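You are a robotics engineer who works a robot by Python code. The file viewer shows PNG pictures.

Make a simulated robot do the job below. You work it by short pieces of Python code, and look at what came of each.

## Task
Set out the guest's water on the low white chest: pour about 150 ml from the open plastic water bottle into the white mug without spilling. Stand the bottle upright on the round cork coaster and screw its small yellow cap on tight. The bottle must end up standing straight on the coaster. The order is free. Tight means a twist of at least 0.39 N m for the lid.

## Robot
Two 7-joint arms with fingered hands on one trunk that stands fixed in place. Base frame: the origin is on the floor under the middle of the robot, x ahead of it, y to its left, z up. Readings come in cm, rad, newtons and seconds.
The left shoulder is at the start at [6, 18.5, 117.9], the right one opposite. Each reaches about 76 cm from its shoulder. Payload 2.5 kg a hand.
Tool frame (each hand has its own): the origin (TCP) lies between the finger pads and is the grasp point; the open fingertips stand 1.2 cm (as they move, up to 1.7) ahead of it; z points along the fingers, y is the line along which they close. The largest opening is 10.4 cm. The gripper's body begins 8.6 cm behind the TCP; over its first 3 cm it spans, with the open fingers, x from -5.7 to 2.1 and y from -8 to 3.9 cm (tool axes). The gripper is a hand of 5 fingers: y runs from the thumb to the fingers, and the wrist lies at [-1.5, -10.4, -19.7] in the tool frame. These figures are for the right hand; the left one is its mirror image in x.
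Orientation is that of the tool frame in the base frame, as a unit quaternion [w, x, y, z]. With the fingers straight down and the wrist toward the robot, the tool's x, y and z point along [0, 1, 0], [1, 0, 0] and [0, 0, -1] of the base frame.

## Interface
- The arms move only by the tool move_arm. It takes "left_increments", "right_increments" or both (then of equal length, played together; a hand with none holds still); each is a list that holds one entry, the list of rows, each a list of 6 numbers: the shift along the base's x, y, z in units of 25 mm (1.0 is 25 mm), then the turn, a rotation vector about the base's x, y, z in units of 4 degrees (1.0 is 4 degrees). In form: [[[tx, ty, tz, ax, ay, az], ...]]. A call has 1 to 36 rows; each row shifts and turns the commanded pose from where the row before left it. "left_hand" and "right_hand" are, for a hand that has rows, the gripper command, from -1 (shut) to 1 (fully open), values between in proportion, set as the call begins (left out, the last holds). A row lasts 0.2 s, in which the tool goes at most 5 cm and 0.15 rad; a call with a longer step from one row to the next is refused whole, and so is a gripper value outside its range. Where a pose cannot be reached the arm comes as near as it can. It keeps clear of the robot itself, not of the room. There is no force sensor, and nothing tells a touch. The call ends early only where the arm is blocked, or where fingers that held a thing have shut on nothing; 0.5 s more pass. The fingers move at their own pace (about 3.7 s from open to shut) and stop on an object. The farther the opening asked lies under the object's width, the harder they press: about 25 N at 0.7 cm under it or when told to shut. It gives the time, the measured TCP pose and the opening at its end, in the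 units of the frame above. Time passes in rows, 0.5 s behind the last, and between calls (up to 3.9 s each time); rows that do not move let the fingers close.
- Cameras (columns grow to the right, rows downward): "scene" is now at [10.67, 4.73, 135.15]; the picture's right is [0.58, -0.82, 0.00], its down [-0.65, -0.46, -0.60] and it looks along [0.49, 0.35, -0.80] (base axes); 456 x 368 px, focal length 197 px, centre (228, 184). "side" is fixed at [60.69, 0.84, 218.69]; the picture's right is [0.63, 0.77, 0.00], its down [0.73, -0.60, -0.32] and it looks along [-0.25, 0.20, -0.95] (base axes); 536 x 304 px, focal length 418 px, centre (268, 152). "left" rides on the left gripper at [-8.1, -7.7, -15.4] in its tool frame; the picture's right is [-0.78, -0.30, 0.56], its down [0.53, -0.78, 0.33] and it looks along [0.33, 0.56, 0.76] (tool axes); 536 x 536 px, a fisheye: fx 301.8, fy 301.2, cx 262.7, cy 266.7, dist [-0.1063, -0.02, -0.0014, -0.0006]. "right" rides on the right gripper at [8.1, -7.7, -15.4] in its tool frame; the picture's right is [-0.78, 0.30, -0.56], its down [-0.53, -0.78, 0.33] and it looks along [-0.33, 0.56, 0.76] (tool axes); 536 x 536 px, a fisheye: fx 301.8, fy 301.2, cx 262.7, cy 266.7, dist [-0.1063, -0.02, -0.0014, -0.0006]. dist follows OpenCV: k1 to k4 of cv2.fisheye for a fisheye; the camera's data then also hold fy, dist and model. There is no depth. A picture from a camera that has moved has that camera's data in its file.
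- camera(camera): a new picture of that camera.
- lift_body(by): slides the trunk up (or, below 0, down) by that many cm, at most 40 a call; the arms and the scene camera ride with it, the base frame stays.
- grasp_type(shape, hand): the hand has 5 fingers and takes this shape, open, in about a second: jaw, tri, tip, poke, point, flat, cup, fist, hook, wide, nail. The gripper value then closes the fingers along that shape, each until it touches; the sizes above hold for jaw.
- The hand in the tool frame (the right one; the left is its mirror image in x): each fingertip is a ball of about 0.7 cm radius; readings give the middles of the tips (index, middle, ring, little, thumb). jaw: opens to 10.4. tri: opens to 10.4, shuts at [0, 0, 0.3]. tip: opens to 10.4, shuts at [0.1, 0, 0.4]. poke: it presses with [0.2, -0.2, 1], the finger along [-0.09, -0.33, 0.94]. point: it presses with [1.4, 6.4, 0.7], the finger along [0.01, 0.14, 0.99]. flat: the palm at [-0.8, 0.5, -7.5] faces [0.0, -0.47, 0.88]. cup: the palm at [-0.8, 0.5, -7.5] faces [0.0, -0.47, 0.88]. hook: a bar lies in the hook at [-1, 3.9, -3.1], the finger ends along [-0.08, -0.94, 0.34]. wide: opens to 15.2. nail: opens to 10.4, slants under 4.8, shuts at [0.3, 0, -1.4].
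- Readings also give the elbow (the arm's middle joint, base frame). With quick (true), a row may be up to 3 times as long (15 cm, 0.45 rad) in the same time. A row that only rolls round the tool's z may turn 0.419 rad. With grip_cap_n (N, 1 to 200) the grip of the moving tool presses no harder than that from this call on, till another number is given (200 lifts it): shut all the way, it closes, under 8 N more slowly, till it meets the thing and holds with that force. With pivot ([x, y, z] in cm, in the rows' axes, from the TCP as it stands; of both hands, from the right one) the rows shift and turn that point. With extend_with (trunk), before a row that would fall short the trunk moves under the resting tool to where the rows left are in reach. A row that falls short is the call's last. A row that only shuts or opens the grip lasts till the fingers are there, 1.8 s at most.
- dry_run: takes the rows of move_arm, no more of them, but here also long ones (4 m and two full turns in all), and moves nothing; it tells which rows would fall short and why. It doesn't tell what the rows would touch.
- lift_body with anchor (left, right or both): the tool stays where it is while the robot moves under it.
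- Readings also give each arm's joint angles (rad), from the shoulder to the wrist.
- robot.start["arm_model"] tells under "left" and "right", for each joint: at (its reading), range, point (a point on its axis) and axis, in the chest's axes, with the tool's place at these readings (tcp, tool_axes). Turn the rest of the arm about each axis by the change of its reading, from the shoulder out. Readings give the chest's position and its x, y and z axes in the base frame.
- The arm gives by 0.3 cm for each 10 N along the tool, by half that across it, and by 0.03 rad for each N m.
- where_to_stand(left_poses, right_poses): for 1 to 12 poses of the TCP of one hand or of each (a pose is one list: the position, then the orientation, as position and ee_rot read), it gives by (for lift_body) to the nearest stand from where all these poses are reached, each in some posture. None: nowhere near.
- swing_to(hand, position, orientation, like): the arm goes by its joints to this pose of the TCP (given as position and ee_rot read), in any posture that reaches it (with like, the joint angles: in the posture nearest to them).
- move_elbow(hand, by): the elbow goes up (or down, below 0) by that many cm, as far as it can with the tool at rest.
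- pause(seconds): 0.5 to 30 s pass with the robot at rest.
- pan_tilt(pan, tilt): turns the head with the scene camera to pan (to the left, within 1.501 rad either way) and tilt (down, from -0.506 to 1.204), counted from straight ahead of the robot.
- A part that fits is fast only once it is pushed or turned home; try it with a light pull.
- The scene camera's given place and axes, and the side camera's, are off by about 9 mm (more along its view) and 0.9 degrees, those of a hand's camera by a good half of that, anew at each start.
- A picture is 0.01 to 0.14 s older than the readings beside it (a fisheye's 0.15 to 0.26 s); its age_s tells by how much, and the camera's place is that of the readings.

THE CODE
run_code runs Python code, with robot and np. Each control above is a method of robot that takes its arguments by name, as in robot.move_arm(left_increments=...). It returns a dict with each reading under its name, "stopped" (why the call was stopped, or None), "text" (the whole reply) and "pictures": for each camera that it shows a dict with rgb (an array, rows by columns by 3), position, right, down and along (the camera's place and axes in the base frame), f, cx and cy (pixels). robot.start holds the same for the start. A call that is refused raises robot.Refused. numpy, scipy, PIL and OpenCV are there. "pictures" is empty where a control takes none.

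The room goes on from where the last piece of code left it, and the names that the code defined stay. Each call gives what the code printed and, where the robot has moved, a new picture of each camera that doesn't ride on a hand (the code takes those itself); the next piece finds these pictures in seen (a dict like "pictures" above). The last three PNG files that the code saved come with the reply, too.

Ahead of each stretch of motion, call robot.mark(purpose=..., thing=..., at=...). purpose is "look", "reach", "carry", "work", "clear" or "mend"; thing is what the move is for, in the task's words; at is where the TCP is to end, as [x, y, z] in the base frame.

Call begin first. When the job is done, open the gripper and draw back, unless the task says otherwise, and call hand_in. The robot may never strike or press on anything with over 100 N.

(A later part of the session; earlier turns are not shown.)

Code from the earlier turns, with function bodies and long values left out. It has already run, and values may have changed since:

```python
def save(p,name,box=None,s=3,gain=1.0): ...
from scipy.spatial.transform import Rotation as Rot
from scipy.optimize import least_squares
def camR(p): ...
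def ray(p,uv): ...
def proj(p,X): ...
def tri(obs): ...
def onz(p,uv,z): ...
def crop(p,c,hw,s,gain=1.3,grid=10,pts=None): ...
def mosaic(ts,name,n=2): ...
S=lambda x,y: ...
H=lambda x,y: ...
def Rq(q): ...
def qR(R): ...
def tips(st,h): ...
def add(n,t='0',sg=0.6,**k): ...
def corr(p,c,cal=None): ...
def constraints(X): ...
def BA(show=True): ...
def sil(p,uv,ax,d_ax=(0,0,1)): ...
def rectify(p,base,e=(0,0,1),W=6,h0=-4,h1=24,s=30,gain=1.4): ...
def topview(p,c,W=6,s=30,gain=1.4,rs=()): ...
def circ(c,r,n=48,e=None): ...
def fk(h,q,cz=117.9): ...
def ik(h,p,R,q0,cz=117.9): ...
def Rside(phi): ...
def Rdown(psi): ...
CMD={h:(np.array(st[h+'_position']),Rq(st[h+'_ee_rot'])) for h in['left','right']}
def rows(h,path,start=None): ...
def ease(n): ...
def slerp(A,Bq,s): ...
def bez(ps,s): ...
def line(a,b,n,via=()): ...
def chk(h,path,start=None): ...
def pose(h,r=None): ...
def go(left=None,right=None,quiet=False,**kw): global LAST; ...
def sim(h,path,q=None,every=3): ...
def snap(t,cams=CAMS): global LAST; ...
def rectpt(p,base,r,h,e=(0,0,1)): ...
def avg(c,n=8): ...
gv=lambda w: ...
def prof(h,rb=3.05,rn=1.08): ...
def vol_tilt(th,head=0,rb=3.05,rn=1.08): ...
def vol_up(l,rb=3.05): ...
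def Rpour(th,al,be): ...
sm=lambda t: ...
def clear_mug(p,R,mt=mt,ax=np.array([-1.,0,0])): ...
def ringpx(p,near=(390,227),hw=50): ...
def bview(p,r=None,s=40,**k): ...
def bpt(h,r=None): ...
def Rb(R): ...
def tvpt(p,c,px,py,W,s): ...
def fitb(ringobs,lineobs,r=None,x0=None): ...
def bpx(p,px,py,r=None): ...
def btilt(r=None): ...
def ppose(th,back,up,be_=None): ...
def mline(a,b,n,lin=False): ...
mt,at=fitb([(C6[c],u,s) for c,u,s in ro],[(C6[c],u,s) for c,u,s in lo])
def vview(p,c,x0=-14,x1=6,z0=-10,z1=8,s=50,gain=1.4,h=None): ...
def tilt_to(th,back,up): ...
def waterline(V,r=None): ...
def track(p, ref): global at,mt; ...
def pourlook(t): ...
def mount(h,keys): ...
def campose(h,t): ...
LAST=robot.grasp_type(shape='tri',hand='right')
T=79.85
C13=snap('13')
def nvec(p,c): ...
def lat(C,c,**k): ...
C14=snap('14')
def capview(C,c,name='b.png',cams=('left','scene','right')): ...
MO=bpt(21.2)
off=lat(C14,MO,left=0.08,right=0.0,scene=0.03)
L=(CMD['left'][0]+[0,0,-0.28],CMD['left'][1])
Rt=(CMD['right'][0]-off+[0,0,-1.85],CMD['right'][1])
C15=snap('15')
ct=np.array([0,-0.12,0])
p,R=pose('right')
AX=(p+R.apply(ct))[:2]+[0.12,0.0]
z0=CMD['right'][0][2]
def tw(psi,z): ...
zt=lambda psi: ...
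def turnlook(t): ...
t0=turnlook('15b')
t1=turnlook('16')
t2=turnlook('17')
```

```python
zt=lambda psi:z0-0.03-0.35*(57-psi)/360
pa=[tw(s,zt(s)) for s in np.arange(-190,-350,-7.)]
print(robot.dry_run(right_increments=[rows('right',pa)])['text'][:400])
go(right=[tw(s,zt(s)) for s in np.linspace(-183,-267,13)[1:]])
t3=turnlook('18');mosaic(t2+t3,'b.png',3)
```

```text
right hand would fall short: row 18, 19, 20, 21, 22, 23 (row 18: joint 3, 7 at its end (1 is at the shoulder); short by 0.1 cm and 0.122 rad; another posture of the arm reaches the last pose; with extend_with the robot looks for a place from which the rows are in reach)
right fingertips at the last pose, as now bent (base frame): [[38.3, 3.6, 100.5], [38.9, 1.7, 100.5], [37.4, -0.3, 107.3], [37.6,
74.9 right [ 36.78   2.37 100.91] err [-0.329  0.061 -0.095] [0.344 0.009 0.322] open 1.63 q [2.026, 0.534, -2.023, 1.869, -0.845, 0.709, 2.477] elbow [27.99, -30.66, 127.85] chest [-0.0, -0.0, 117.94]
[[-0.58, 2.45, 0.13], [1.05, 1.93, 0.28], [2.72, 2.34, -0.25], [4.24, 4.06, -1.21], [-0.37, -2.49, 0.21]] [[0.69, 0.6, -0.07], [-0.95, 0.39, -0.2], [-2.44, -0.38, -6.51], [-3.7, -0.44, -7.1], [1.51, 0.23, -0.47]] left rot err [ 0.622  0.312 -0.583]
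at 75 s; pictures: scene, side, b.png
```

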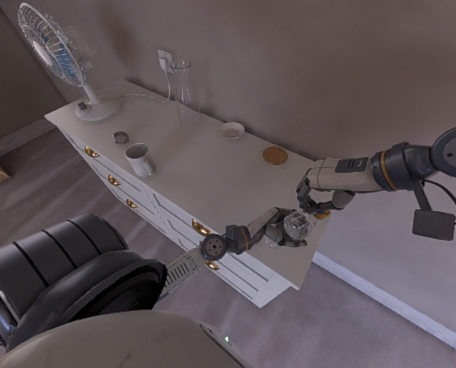

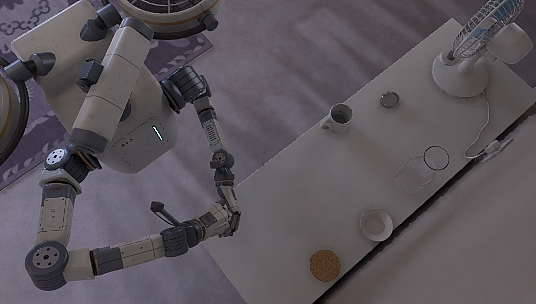

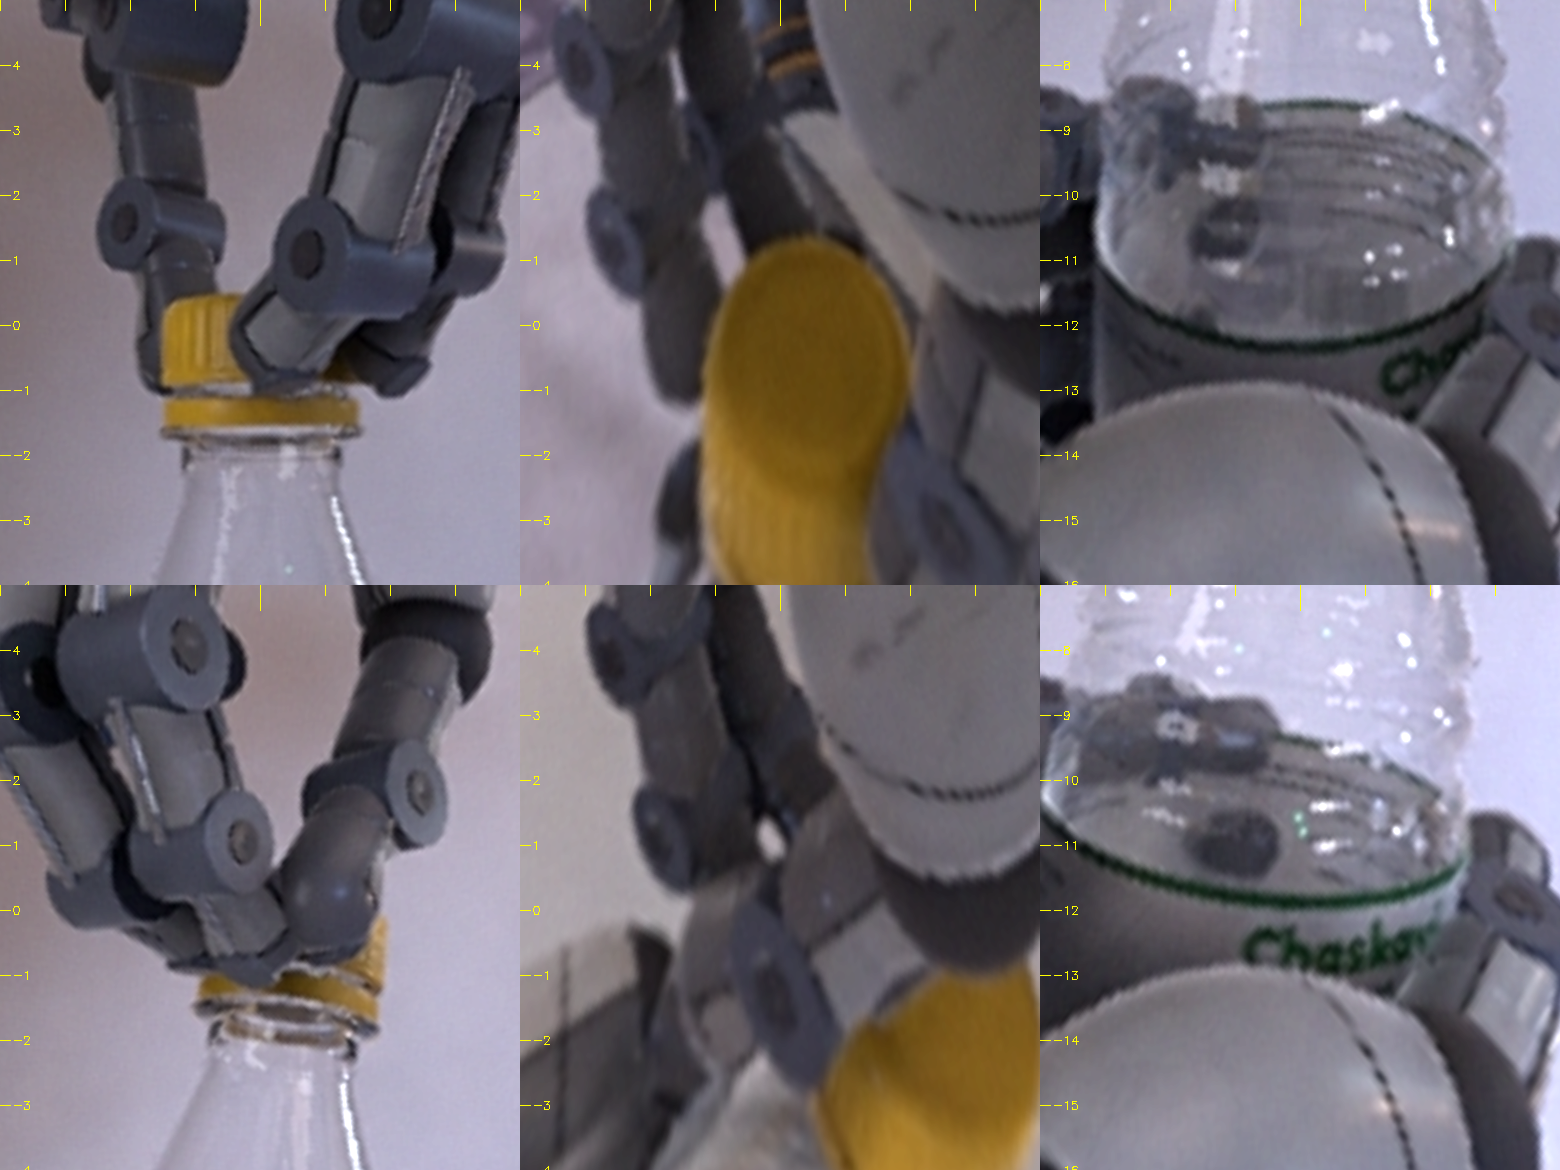

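```python
C19=snap('19')
save(C19['left'],'a.png',None,2,1.3);save(C19['right'],'b.png',None,2,1.3)
mosaic([rectify(C19[c],np.r_[MO[:2],T],h0=-6,h1=26,s=32,W=8) for c in['left','scene','right']],'c.png',3)
print(LAST['text'])
```

```text
time_s: 74.9
left_position: [37.22, 0.95, 89.65]
left_ee_rot: [0.532, 0.474, 0.603, -0.36]
left_opening: 3.74
left_shape: jaw
left_fingertips: [[-0.58, 2.45, 0.13], [1.05, 1.93, 0.28], [2.72, 2.34, -0.25], [4.24, 4.06, -1.21], [-0.37, -2.49, 0.21]]
left_joint angles: [-0.44, 0.255, -0.241, 2.049, 1.395, -0.298, 0.115]
left_elbow: [-3.42, 24.84, 93.11]
right_position: [36.78, 2.37, 100.91]
right_ee_rot: [0.0, -0.029, 1.0, 0.003]
right_opening: 1.63
right_shape: tri
right_fingertips: [[0.69, 0.6, -0.07], [-0.95, 0.39, -0.2], [-2.44, -0.38, -6.51], [-3.7, -0.44, -7.1], [1.51, 0.23, -0.47]]
right_joint angles: [2.026, 0.534, -2.023, 1.869, -0.845, 0.709, 2.477]
right_elbow: [27.99, -30.66, 127.85]
right joints allow a turn about the tool's z of: [0.524, -5.934]
trunk travel left (down, up): [-57.4, 36.6]
chest position: [-0.0, -0.0, 117.94]
chest axes: [[1.0, 0.0, 0.0], [0.0, 1.0, 0.0], [0.0, 0.0, 1.0]]
head pan, tilt: [0.616, 0.927]
at 76 s; pictures: a.png, b.png, c.png
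```

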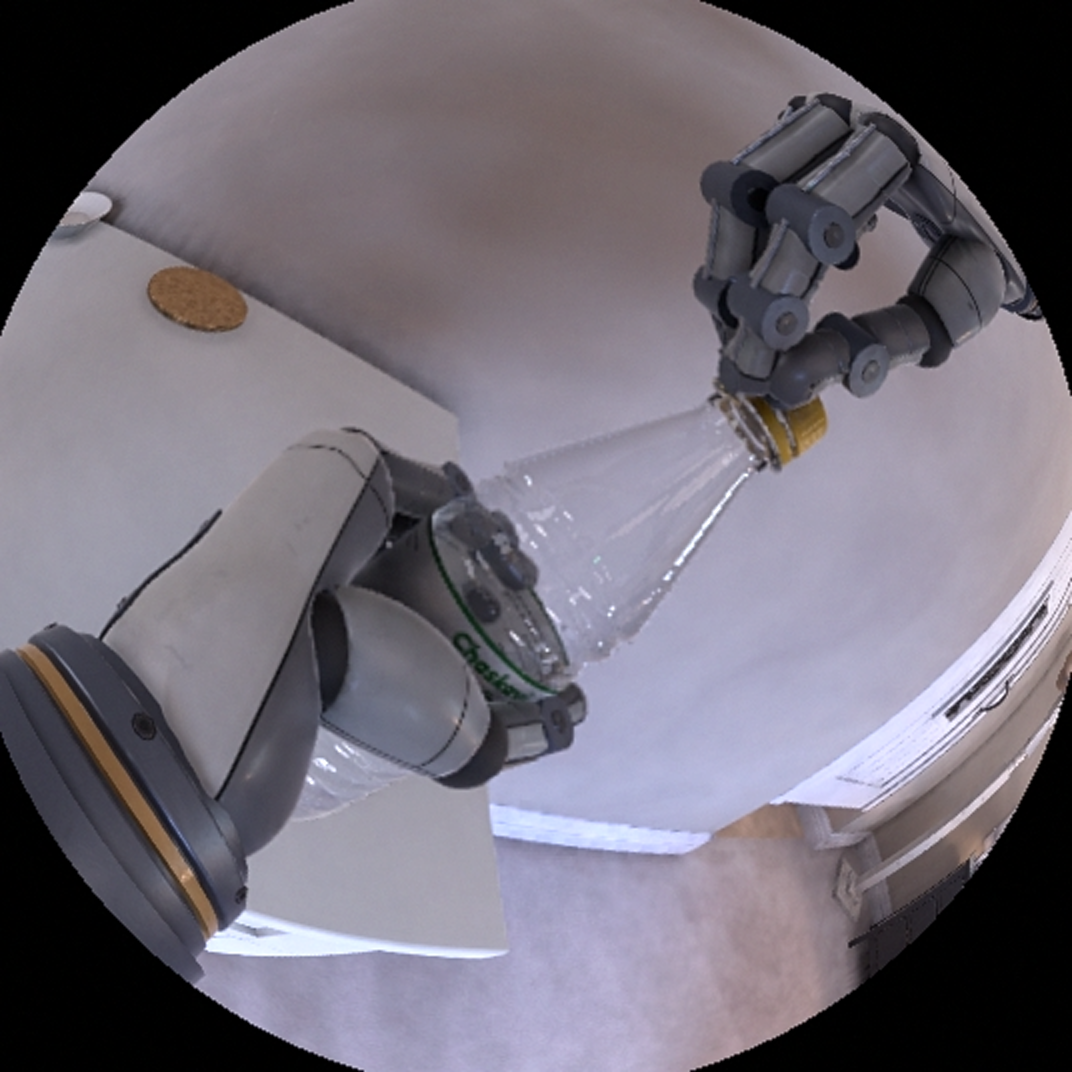

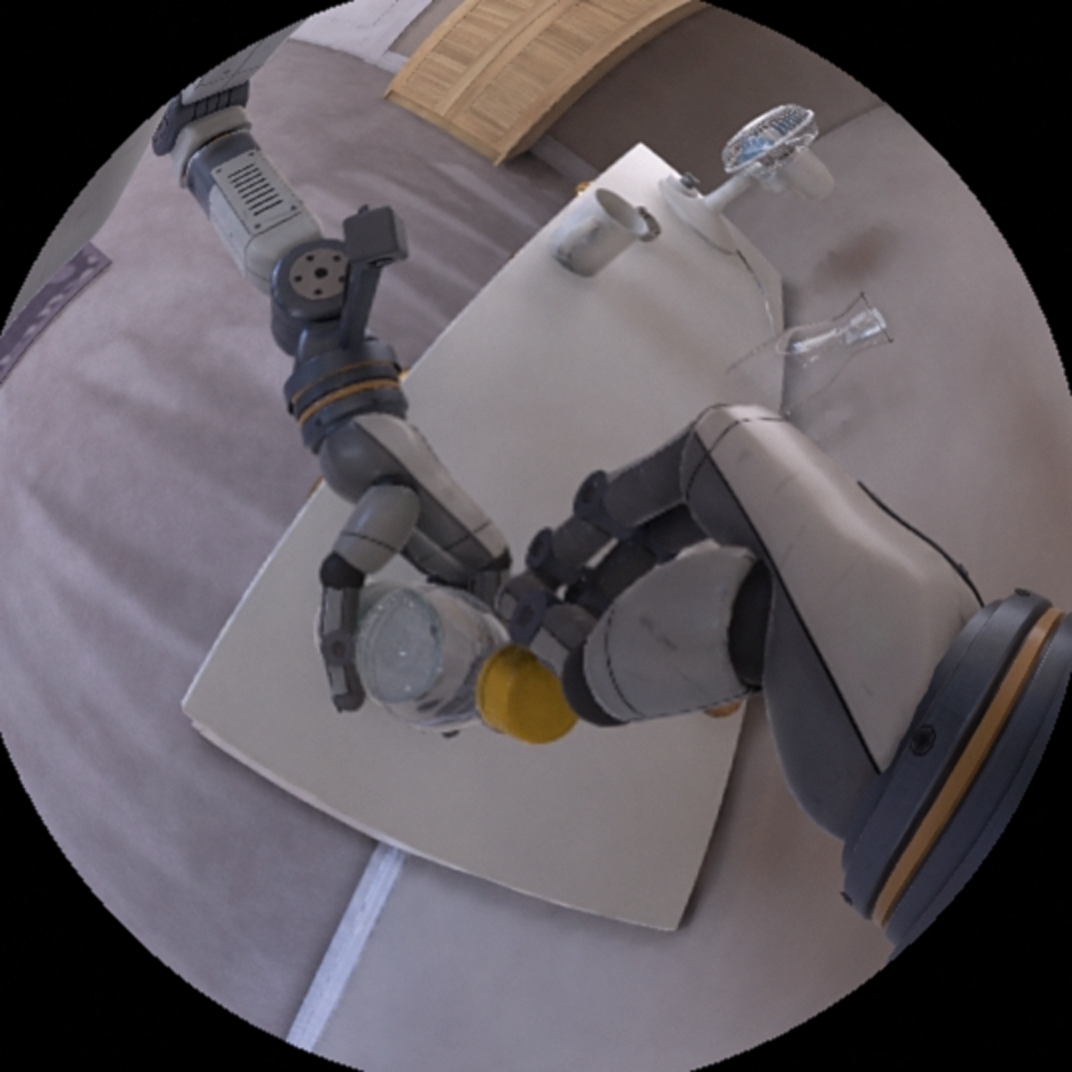

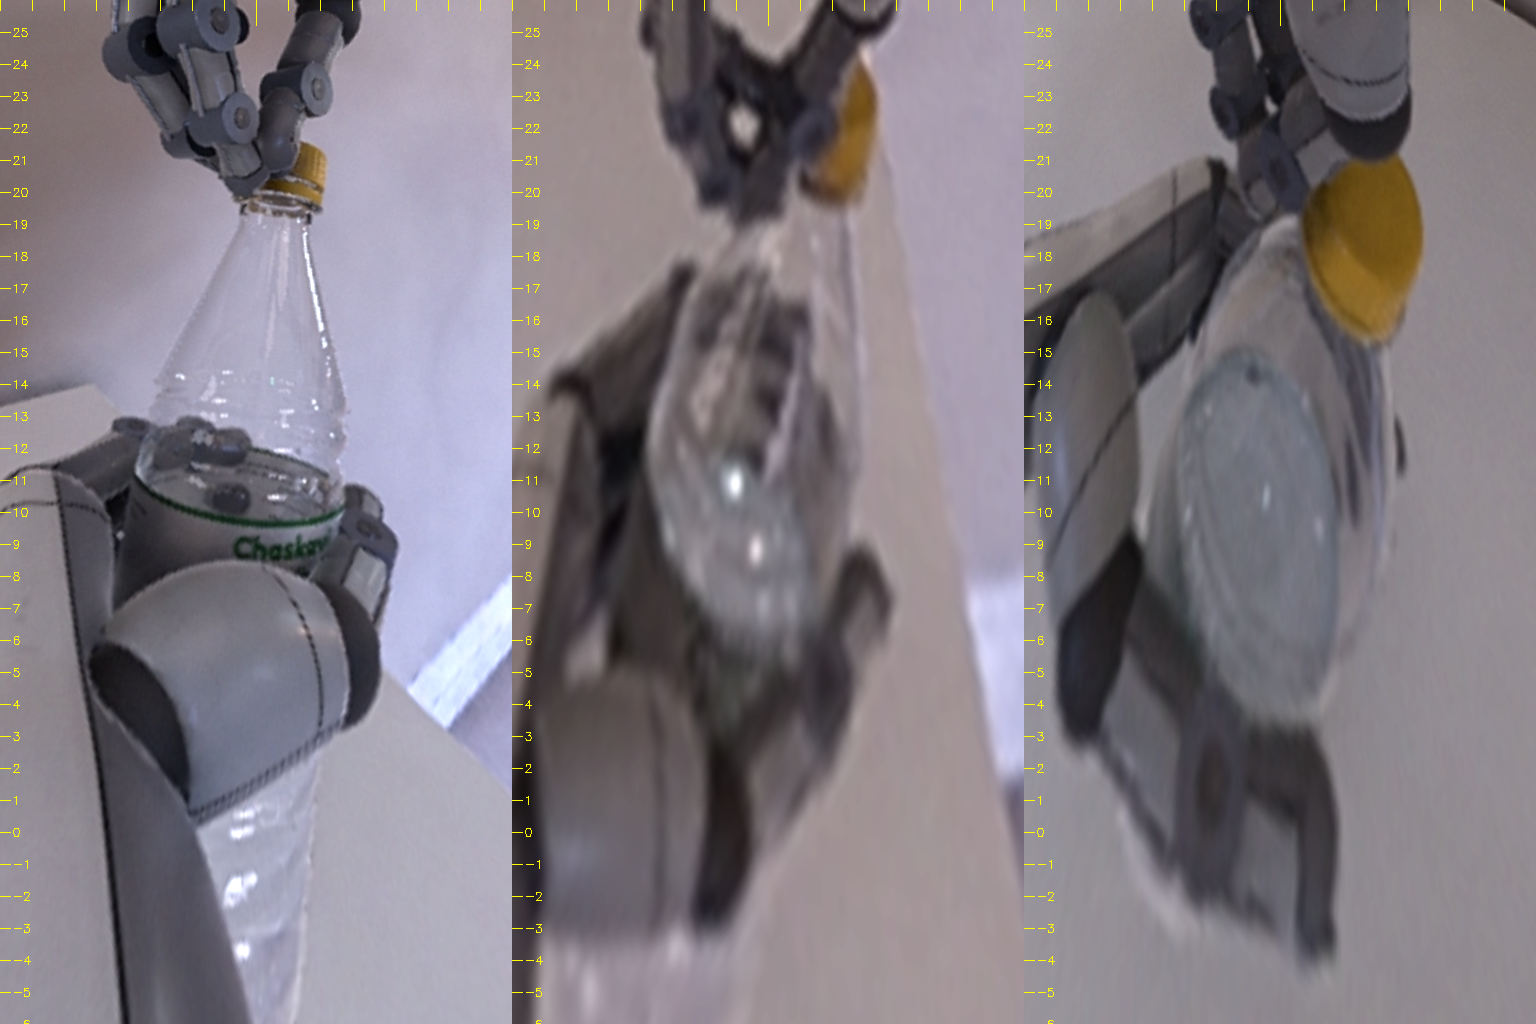

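```python
p0,R0=CMD['right'];up1=(p0+[-.4,.6,3.0],R0);up2=(np.r_[AX,106.0],Rdown(-240))
robot.mark(purpose='mend',thing='small yellow cap',at=up2[0].tolist())
go(right=line(CMD['right'],up1,4))
go(right=line(CMD['right'],up2,6),right_hand=gv(5.2))
C20=snap('20');print(LAST['left_fingertips'],LAST['right_fingertips'],LAST['left_opening'])
mosaic([rectify(C20[c],np.r_[MO[:2],T],h0=-6,h1=26,s=32,W=8) for c in['left','scene','right']],'c.png',3)
```

```text
STOPPED stopped in row 1 (right hand): the held thing left the tool; the commanded pose is now the measured one time_s: 76.5
left_position: [37.08, 0.97, 89.4]
left_ee_rot: [0.528, 0.474, 0.607, -0.356]
left_opening: 3.66
left_shape: jaw
left_fingertips: [[-0.51, 2.5, 0.35], [1.07, 1.86, 0.31], [2.71, 1.92, -0.08], [4.24, 4.06, -1.21], [-0.44, -2.39, 0.21]]
left_joint angles: [-0.445, 0.239, -0.236, 2.054, 1.337, -0.307, 0.155]
left_elbow: [-3.58, 24.78, 93.31]
right_position: [36.83, 2.37, 101.09]
right_ee_rot: [-0.002, -0.025, 1.0, 0.0]
right_opening: 0.36
right_shape: tri
right_fingertips: [[0.88, 0.71, 0.4], [-1.04, -0.32, 0.05], [-2.51, -0.41, -6.41], [-3.7, -0.6, -6.86], [0.22, 0.17, -0.29]]
right_joint angles: [2.035, 0.531, -2.028, 1.874, -0.846, 0.705, 2.494]
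right_elbow: [28.05, -30.66, 127.71]
right joints allow a turn about the tool's z of: [0.524, -5.934]
trunk travel left (down, up): [-57.3, 36.7]
chest position: [-0.01, -0.01, 117.96]
chest axes: [[1.0, 0.0, 0.0002], [0.0, 1.0, 0.0001], [-0.0002, -0.0001, 1.0]]
head pan, tilt: [0.616, 0.927]
stopped in row 1 (right hand): the held thing left the tool; the commanded pose is now the measured one
76.5 right [ 36.83   2.37 101.09] err [ 0.121 -0.539 -2.915] [-0.006  0.229 -0.136] open 0.36 q [2.035, 0.531, -2.028, 1.874, -0.846, 0.705, 2.494] elbow [28.05, -30.66, 127.71] chest [-0.01, -0.01, 117.96]
78.2 right [ 37.33   1.61 103.11] err [ 0.215 -0.579 -2.89 ] [ 0.     0.    -0.093] open 5.36 q [1.89, 0.457, -1.827, 1.597, -0.696, 1.148, 1.974] elbow [29.89, -28.66, 125.24] chest [-0.0, 0.01, 117.95]
[[-0.48, 2.43, 0.24], [1.0, 1.6, 0.17], [2.78, 1.62, -0.06], [4.29, 4.2, -1.18], [-0.47, -2.35, 0.16]] [[0.9, 3.27, 0.43], [-0.92, 3.29, 0.4], [-2.48, -0.71, -5.58], [-3.67, -0.73, -6.19], [-0.06, -3.65, 0.32]] 3.61
at 78 s; pictures: scene, side, c.png
```

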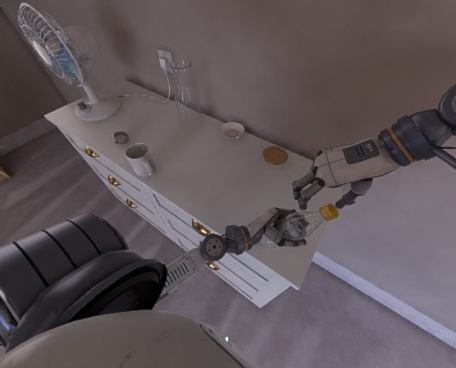

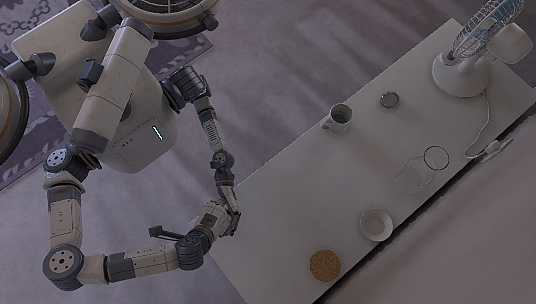

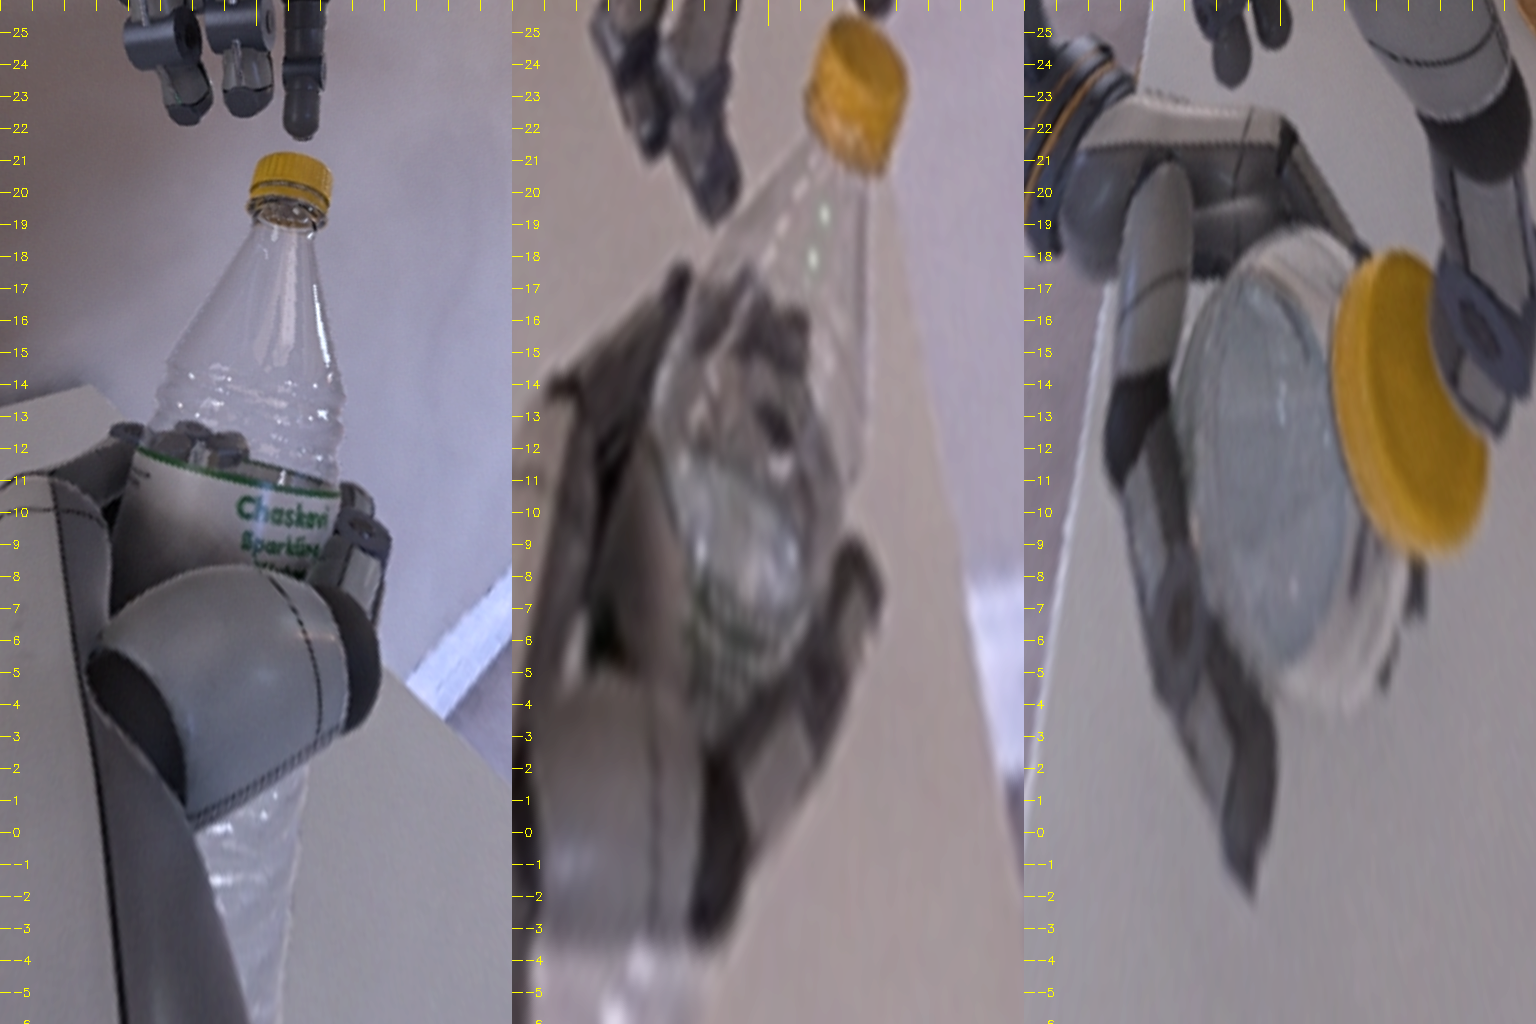

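```python
CMD['right']=(np.array([36.83,2.37,101.09])+up2[0]-up1[0],up2[1]);CMD['left']=pose('left');print(CMD['left'][0])
_go=go
def go(**k):
    r=_go(**k)
    if r['stopped']:
        for h in('left','right'): CMD[h]=pose(h)
        raise RuntimeError('stopped')
    return r
B0=np.r_[MO[:2],T]
rp=lambda c,x,y:rectpt(C20[c],B0,(x%512-256)/32,26-y/32)
def fitb2(pts,lines):
    q,R=pose('left')
    def f(x):
        a=np.array([-1,x[3],x[4]]);a/=np.linalg.norm(a);m=q+R.apply(x[:3]);e=R.apply(a);res=[]
        for p,uv,h,s in pts: res+=list((proj(p,m+(h-21.2)*e)-uv)/s)
        for p,uv,s in lines:
            o,d=ray(p,uv);n=np.cross(d,e);res.append(np.dot(o-m,n)/np.linalg.norm(n)/s)
        return res
    s=least_squares(f,np.r_[mt,at[1:]]);a=np.array([-1,s.x[3],s.x[4]]);print('fit res',s.fun)
    return s.x[:3],a/np.linalg.norm(a)
mt,at=fitb2([(C20['left'],rp('left',289,203),19.85,1),(C20['scene'],rp('scene',865,65),21.6,.7),(C20['right'],rp('right',1425,400),21.6,2),(C20['right'],rp('right',1265,470),6.7,2)],[(C20['left'],rp('left',250,415),.1),(C20['scene'],rp('scene',757,430),.2)])
print(mt,at,btilt(),bpt(21.2),bpt(0))
mosaic([bview(C20[c],h0=-6,h1=25,s=40) for c in['left','scene','right']],'b.png',3)
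save(C20['right'],'a.png',(100,200,400,450),4,1.4)
```

```text
[37.13  1.01 89.42]
fit res [-0.962  0.501  2.949 -0.496  1.067 -2.45   0.349 -0.216  0.185 -0.759]
[-11.318   1.632   0.596] [-0.962  0.114  0.249] (np.float64(24.919925829253206), np.float64(-65.571689874515)) [ 38.74   -1.232 100.532] [35.046  6.901 81.306]
at 78 s; pictures: b.png, a.png
```

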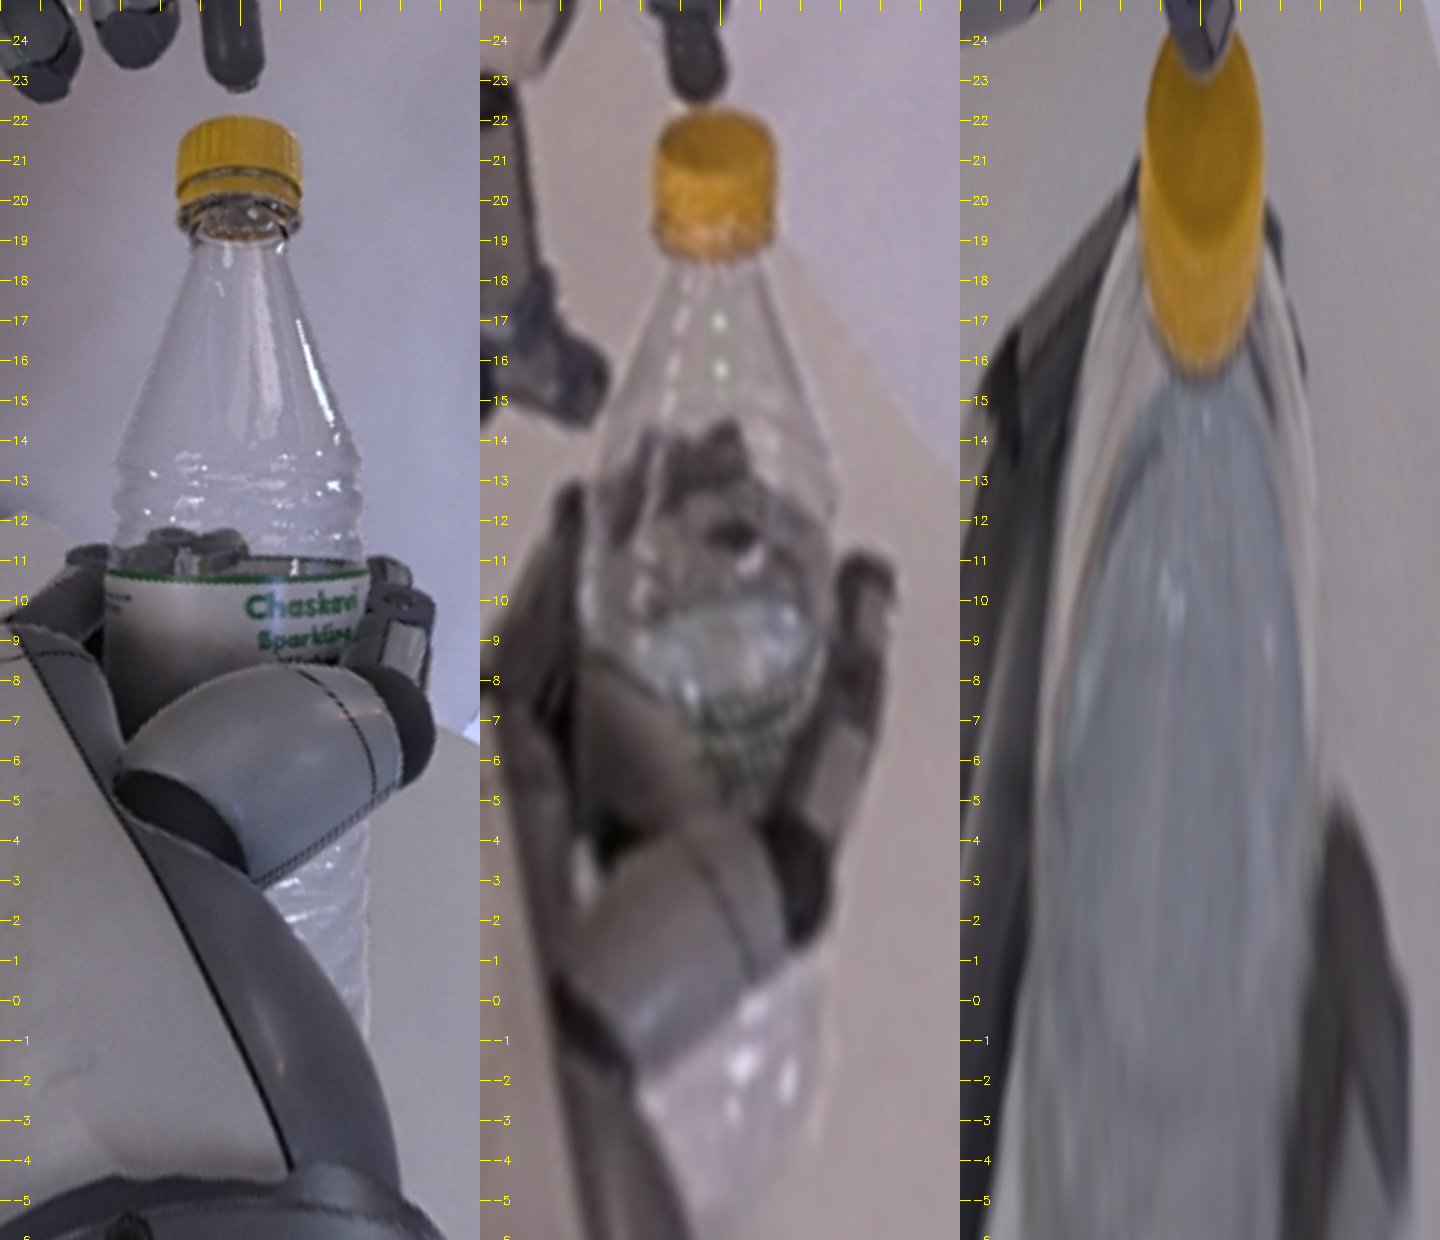

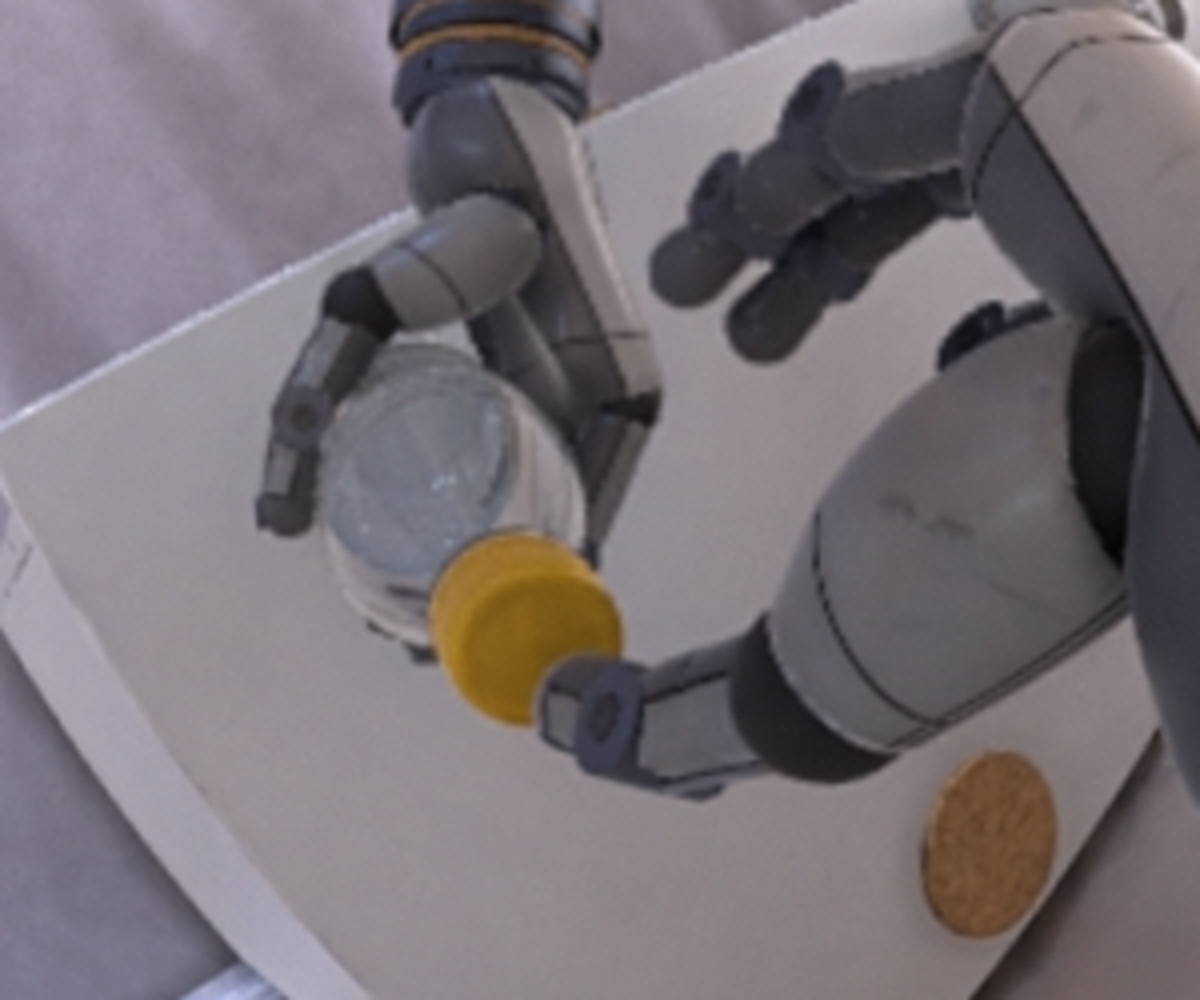

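```python
pL,RL=CMD['left'];e=RL.apply(at);k=np.cross(e,[0,0,1]);k/=np.linalg.norm(k)
dn=np.cross(e,k);dn*=-np.sign(dn[2]);edge=bpt(-0.1)+2.85*dn;print('edge',edge)
gt=mt-11.5*at;g0=pL+RL.apply(gt);n=16
pl_=[]
for s in sm((np.arange(1,n+1)-2)/(n-2)):
    g=edge+Rot.from_rotvec(k*np.radians(25*s)).apply(g0-edge)+[0,0,-0.25*s]
    R=Rot.from_rotvec(k*np.radians(17*min(1,s/0.8)))*RL
    pl_.append((g-R.apply(gt),R))
Bn=edge+Rot.from_rotvec(k*np.radians(25)).apply(bpt(-.1)-edge);print('new base',Bn)
p,R=pl_[-1];print('hand pts',p+R.apply([[1.5,-10.4,-19.7],[1.5,-5.5,-13],[5.8,-2,-10],[5.8,4,-3]]))
pr_=line(CMD['right'],(np.r_[Bn[:2],105.8],Rdown(-240)),8,via=[CMD['right'][0]+[0,0,3.5]])
d=robot.dry_run(right_increments=[rows('right',pr_+[pr_[-1]]*8)],left_increments=[rows('left',pl_)])['text'];print(d)
assert 'every row is in reach' in d
robot.mark(purpose='mend',thing='plastic water bottle',at=p.tolist())
go(left=pl_,right=pr_)
C21=snap('21');print(LAST['left_fingertips'])
B1=np.r_[Bn[:2],T]
mosaic([rectify(C21[c],B1,h0=-6,h1=26,s=32,W=8) for c in['left','scene','right']],'c.png',3)
```

```text
edge [36.097  4.586 80.015]
new base [34.919  7.181 80.011]
hand pts [[19.626 20.035 84.741]
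 [26.324 15.298 86.005]
 [31.123 13.273 82.454]
 [38.95   8.609 83.865]]
every row is in reach
left fingertips at the last pose, as now bent (base frame): [[37.6, 5.4, 90.5], [37.1, 5.2, 88.8], [37.2, 5.3, 87.2], [39.5, 7.1, 85.7], [33.1, 4.1, 90.0]]
right fingertips at the last pose, as now bent (base frame): [[32.5, 9.6, 105.4], [34.0, 10.5, 105.4], [37.4, 7.8, 111.4], [38.5, 8.4, 112.0], [36.7, 4.1, 105.5]]
81.8 left [35.32  4.85 89.94] err [-0.031 -0.077  0.407] [ 0.019 -0.226 -0.073] open 3.53 q [-0.497, 0.094, -0.021, 1.827, 2.238, -0.682, -0.635] elbow [-5.01, 20.74, 93.45] chest [-0.01, -0.01, 117.99]
81.8 right [ 34.99   7.22 105.73] err [ 0.071  0.039 -0.07 ] [ 0.     0.    -0.204] open 5.14 q [1.948, 0.305, -1.785, 1.574, -0.665, 1.1, 2.107] elbow [30.67, -24.84, 127.1] chest [-0.01, -0.01, 117.99]
[[-0.61, 2.5, 0.3], [1.09, 1.65, 0.18], [2.69, 1.61, 0.07], [4.19, 4.03, -1.12], [-0.91, -2.34, 0.14]]
at 82 s; pictures: scene, side, c.png
```

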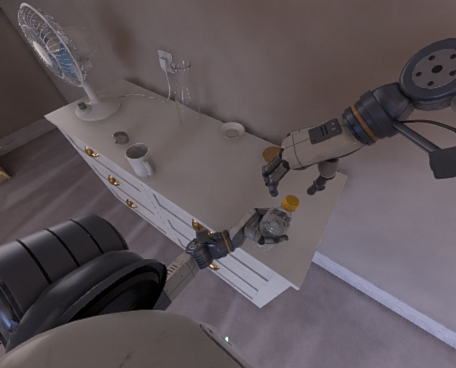

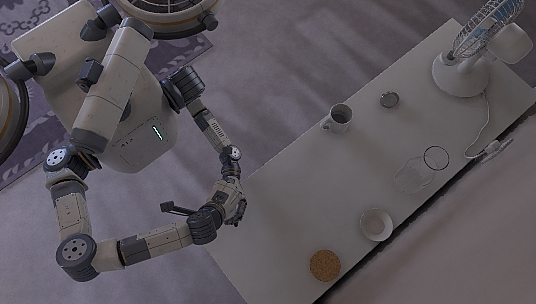

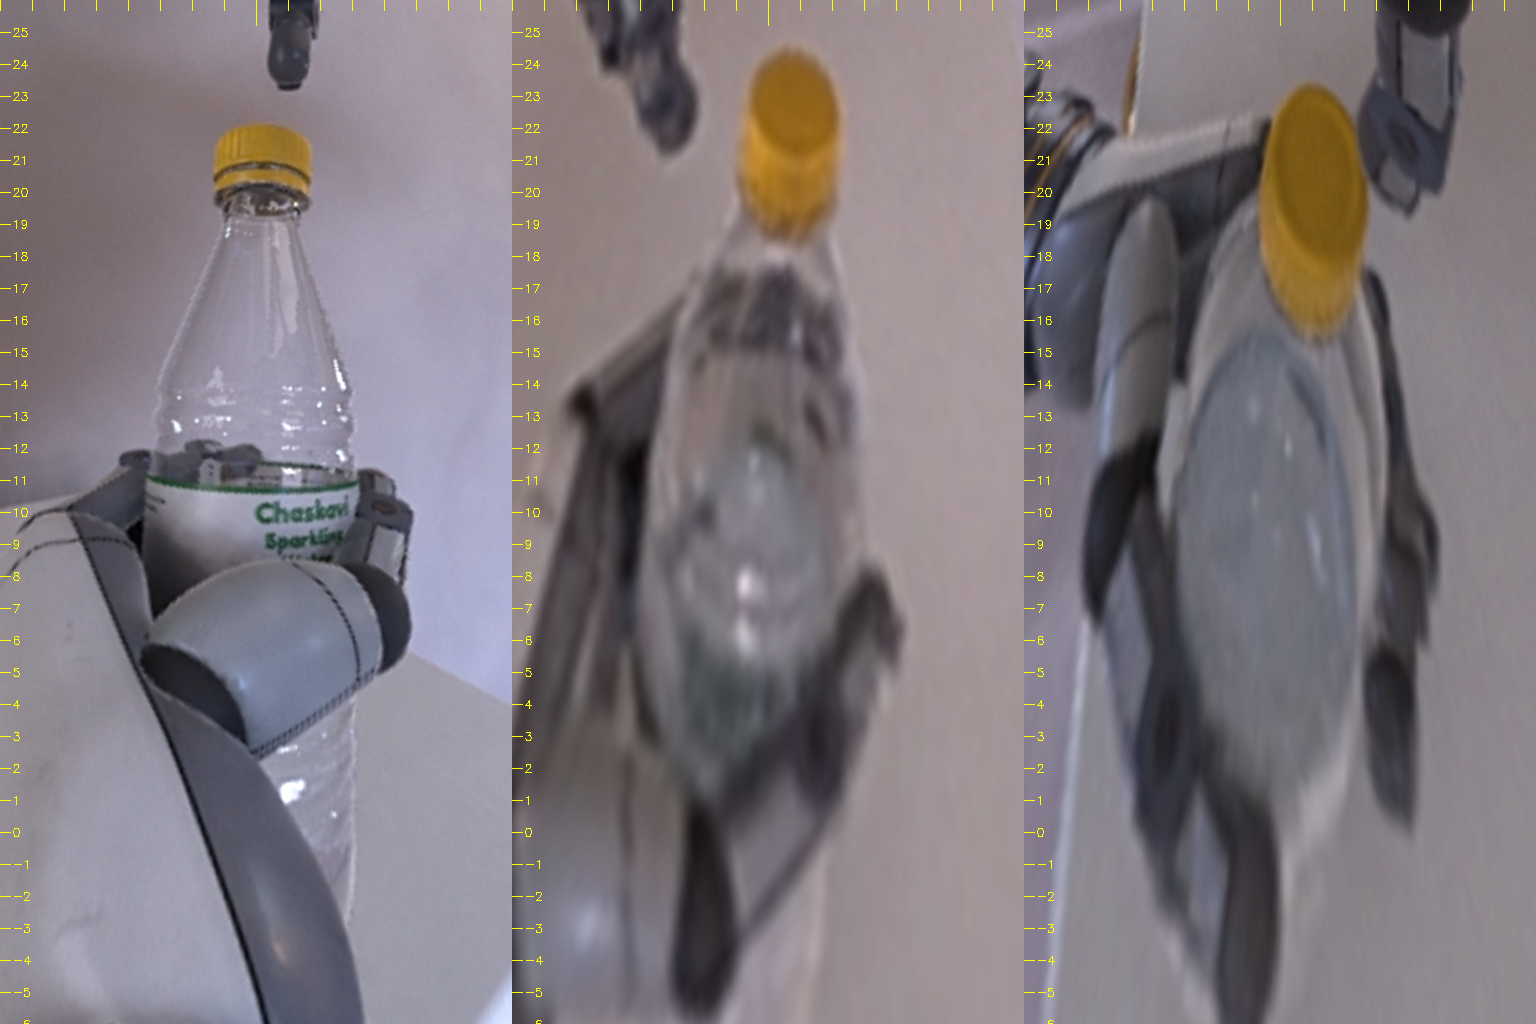

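```python
p,R=CMD['left'];zl=R.apply([0,0,1]);zl[2]=0
go(left=line(CMD['left'],(p-0.7*zl+[0,0,.3],R),10),left_hand=gv(8.2))
C22=snap('22');print(LAST['left_fingertips'])
mosaic([rectify(C22[c],B1,h0=-6,h1=26,s=32,W=8) for c in['left','scene','right']],'c.png',3)
save(C22['right'],'a.png',(100,200,400,450),4,1.4)
```

```text
84.8 left [35.08  5.49 90.  ] err [-0.053 -0.097  0.167] [ 0.019 -0.226 -0.073] open 8.04 q [-0.51, 0.103, -0.003, 1.834, 2.246, -0.696, -0.628] elbow [-5.38, 21.44, 93.35] chest [-0.0, -0.0, 117.98]
[[-0.63, 4.82, 0.41], [1.18, 4.82, 0.44], [2.72, 4.84, -0.02], [4.29, 4.9, -1.52], [0.02, -4.99, 0.32]]
at 85 s; pictures: scene, side, c.png, a.png
```

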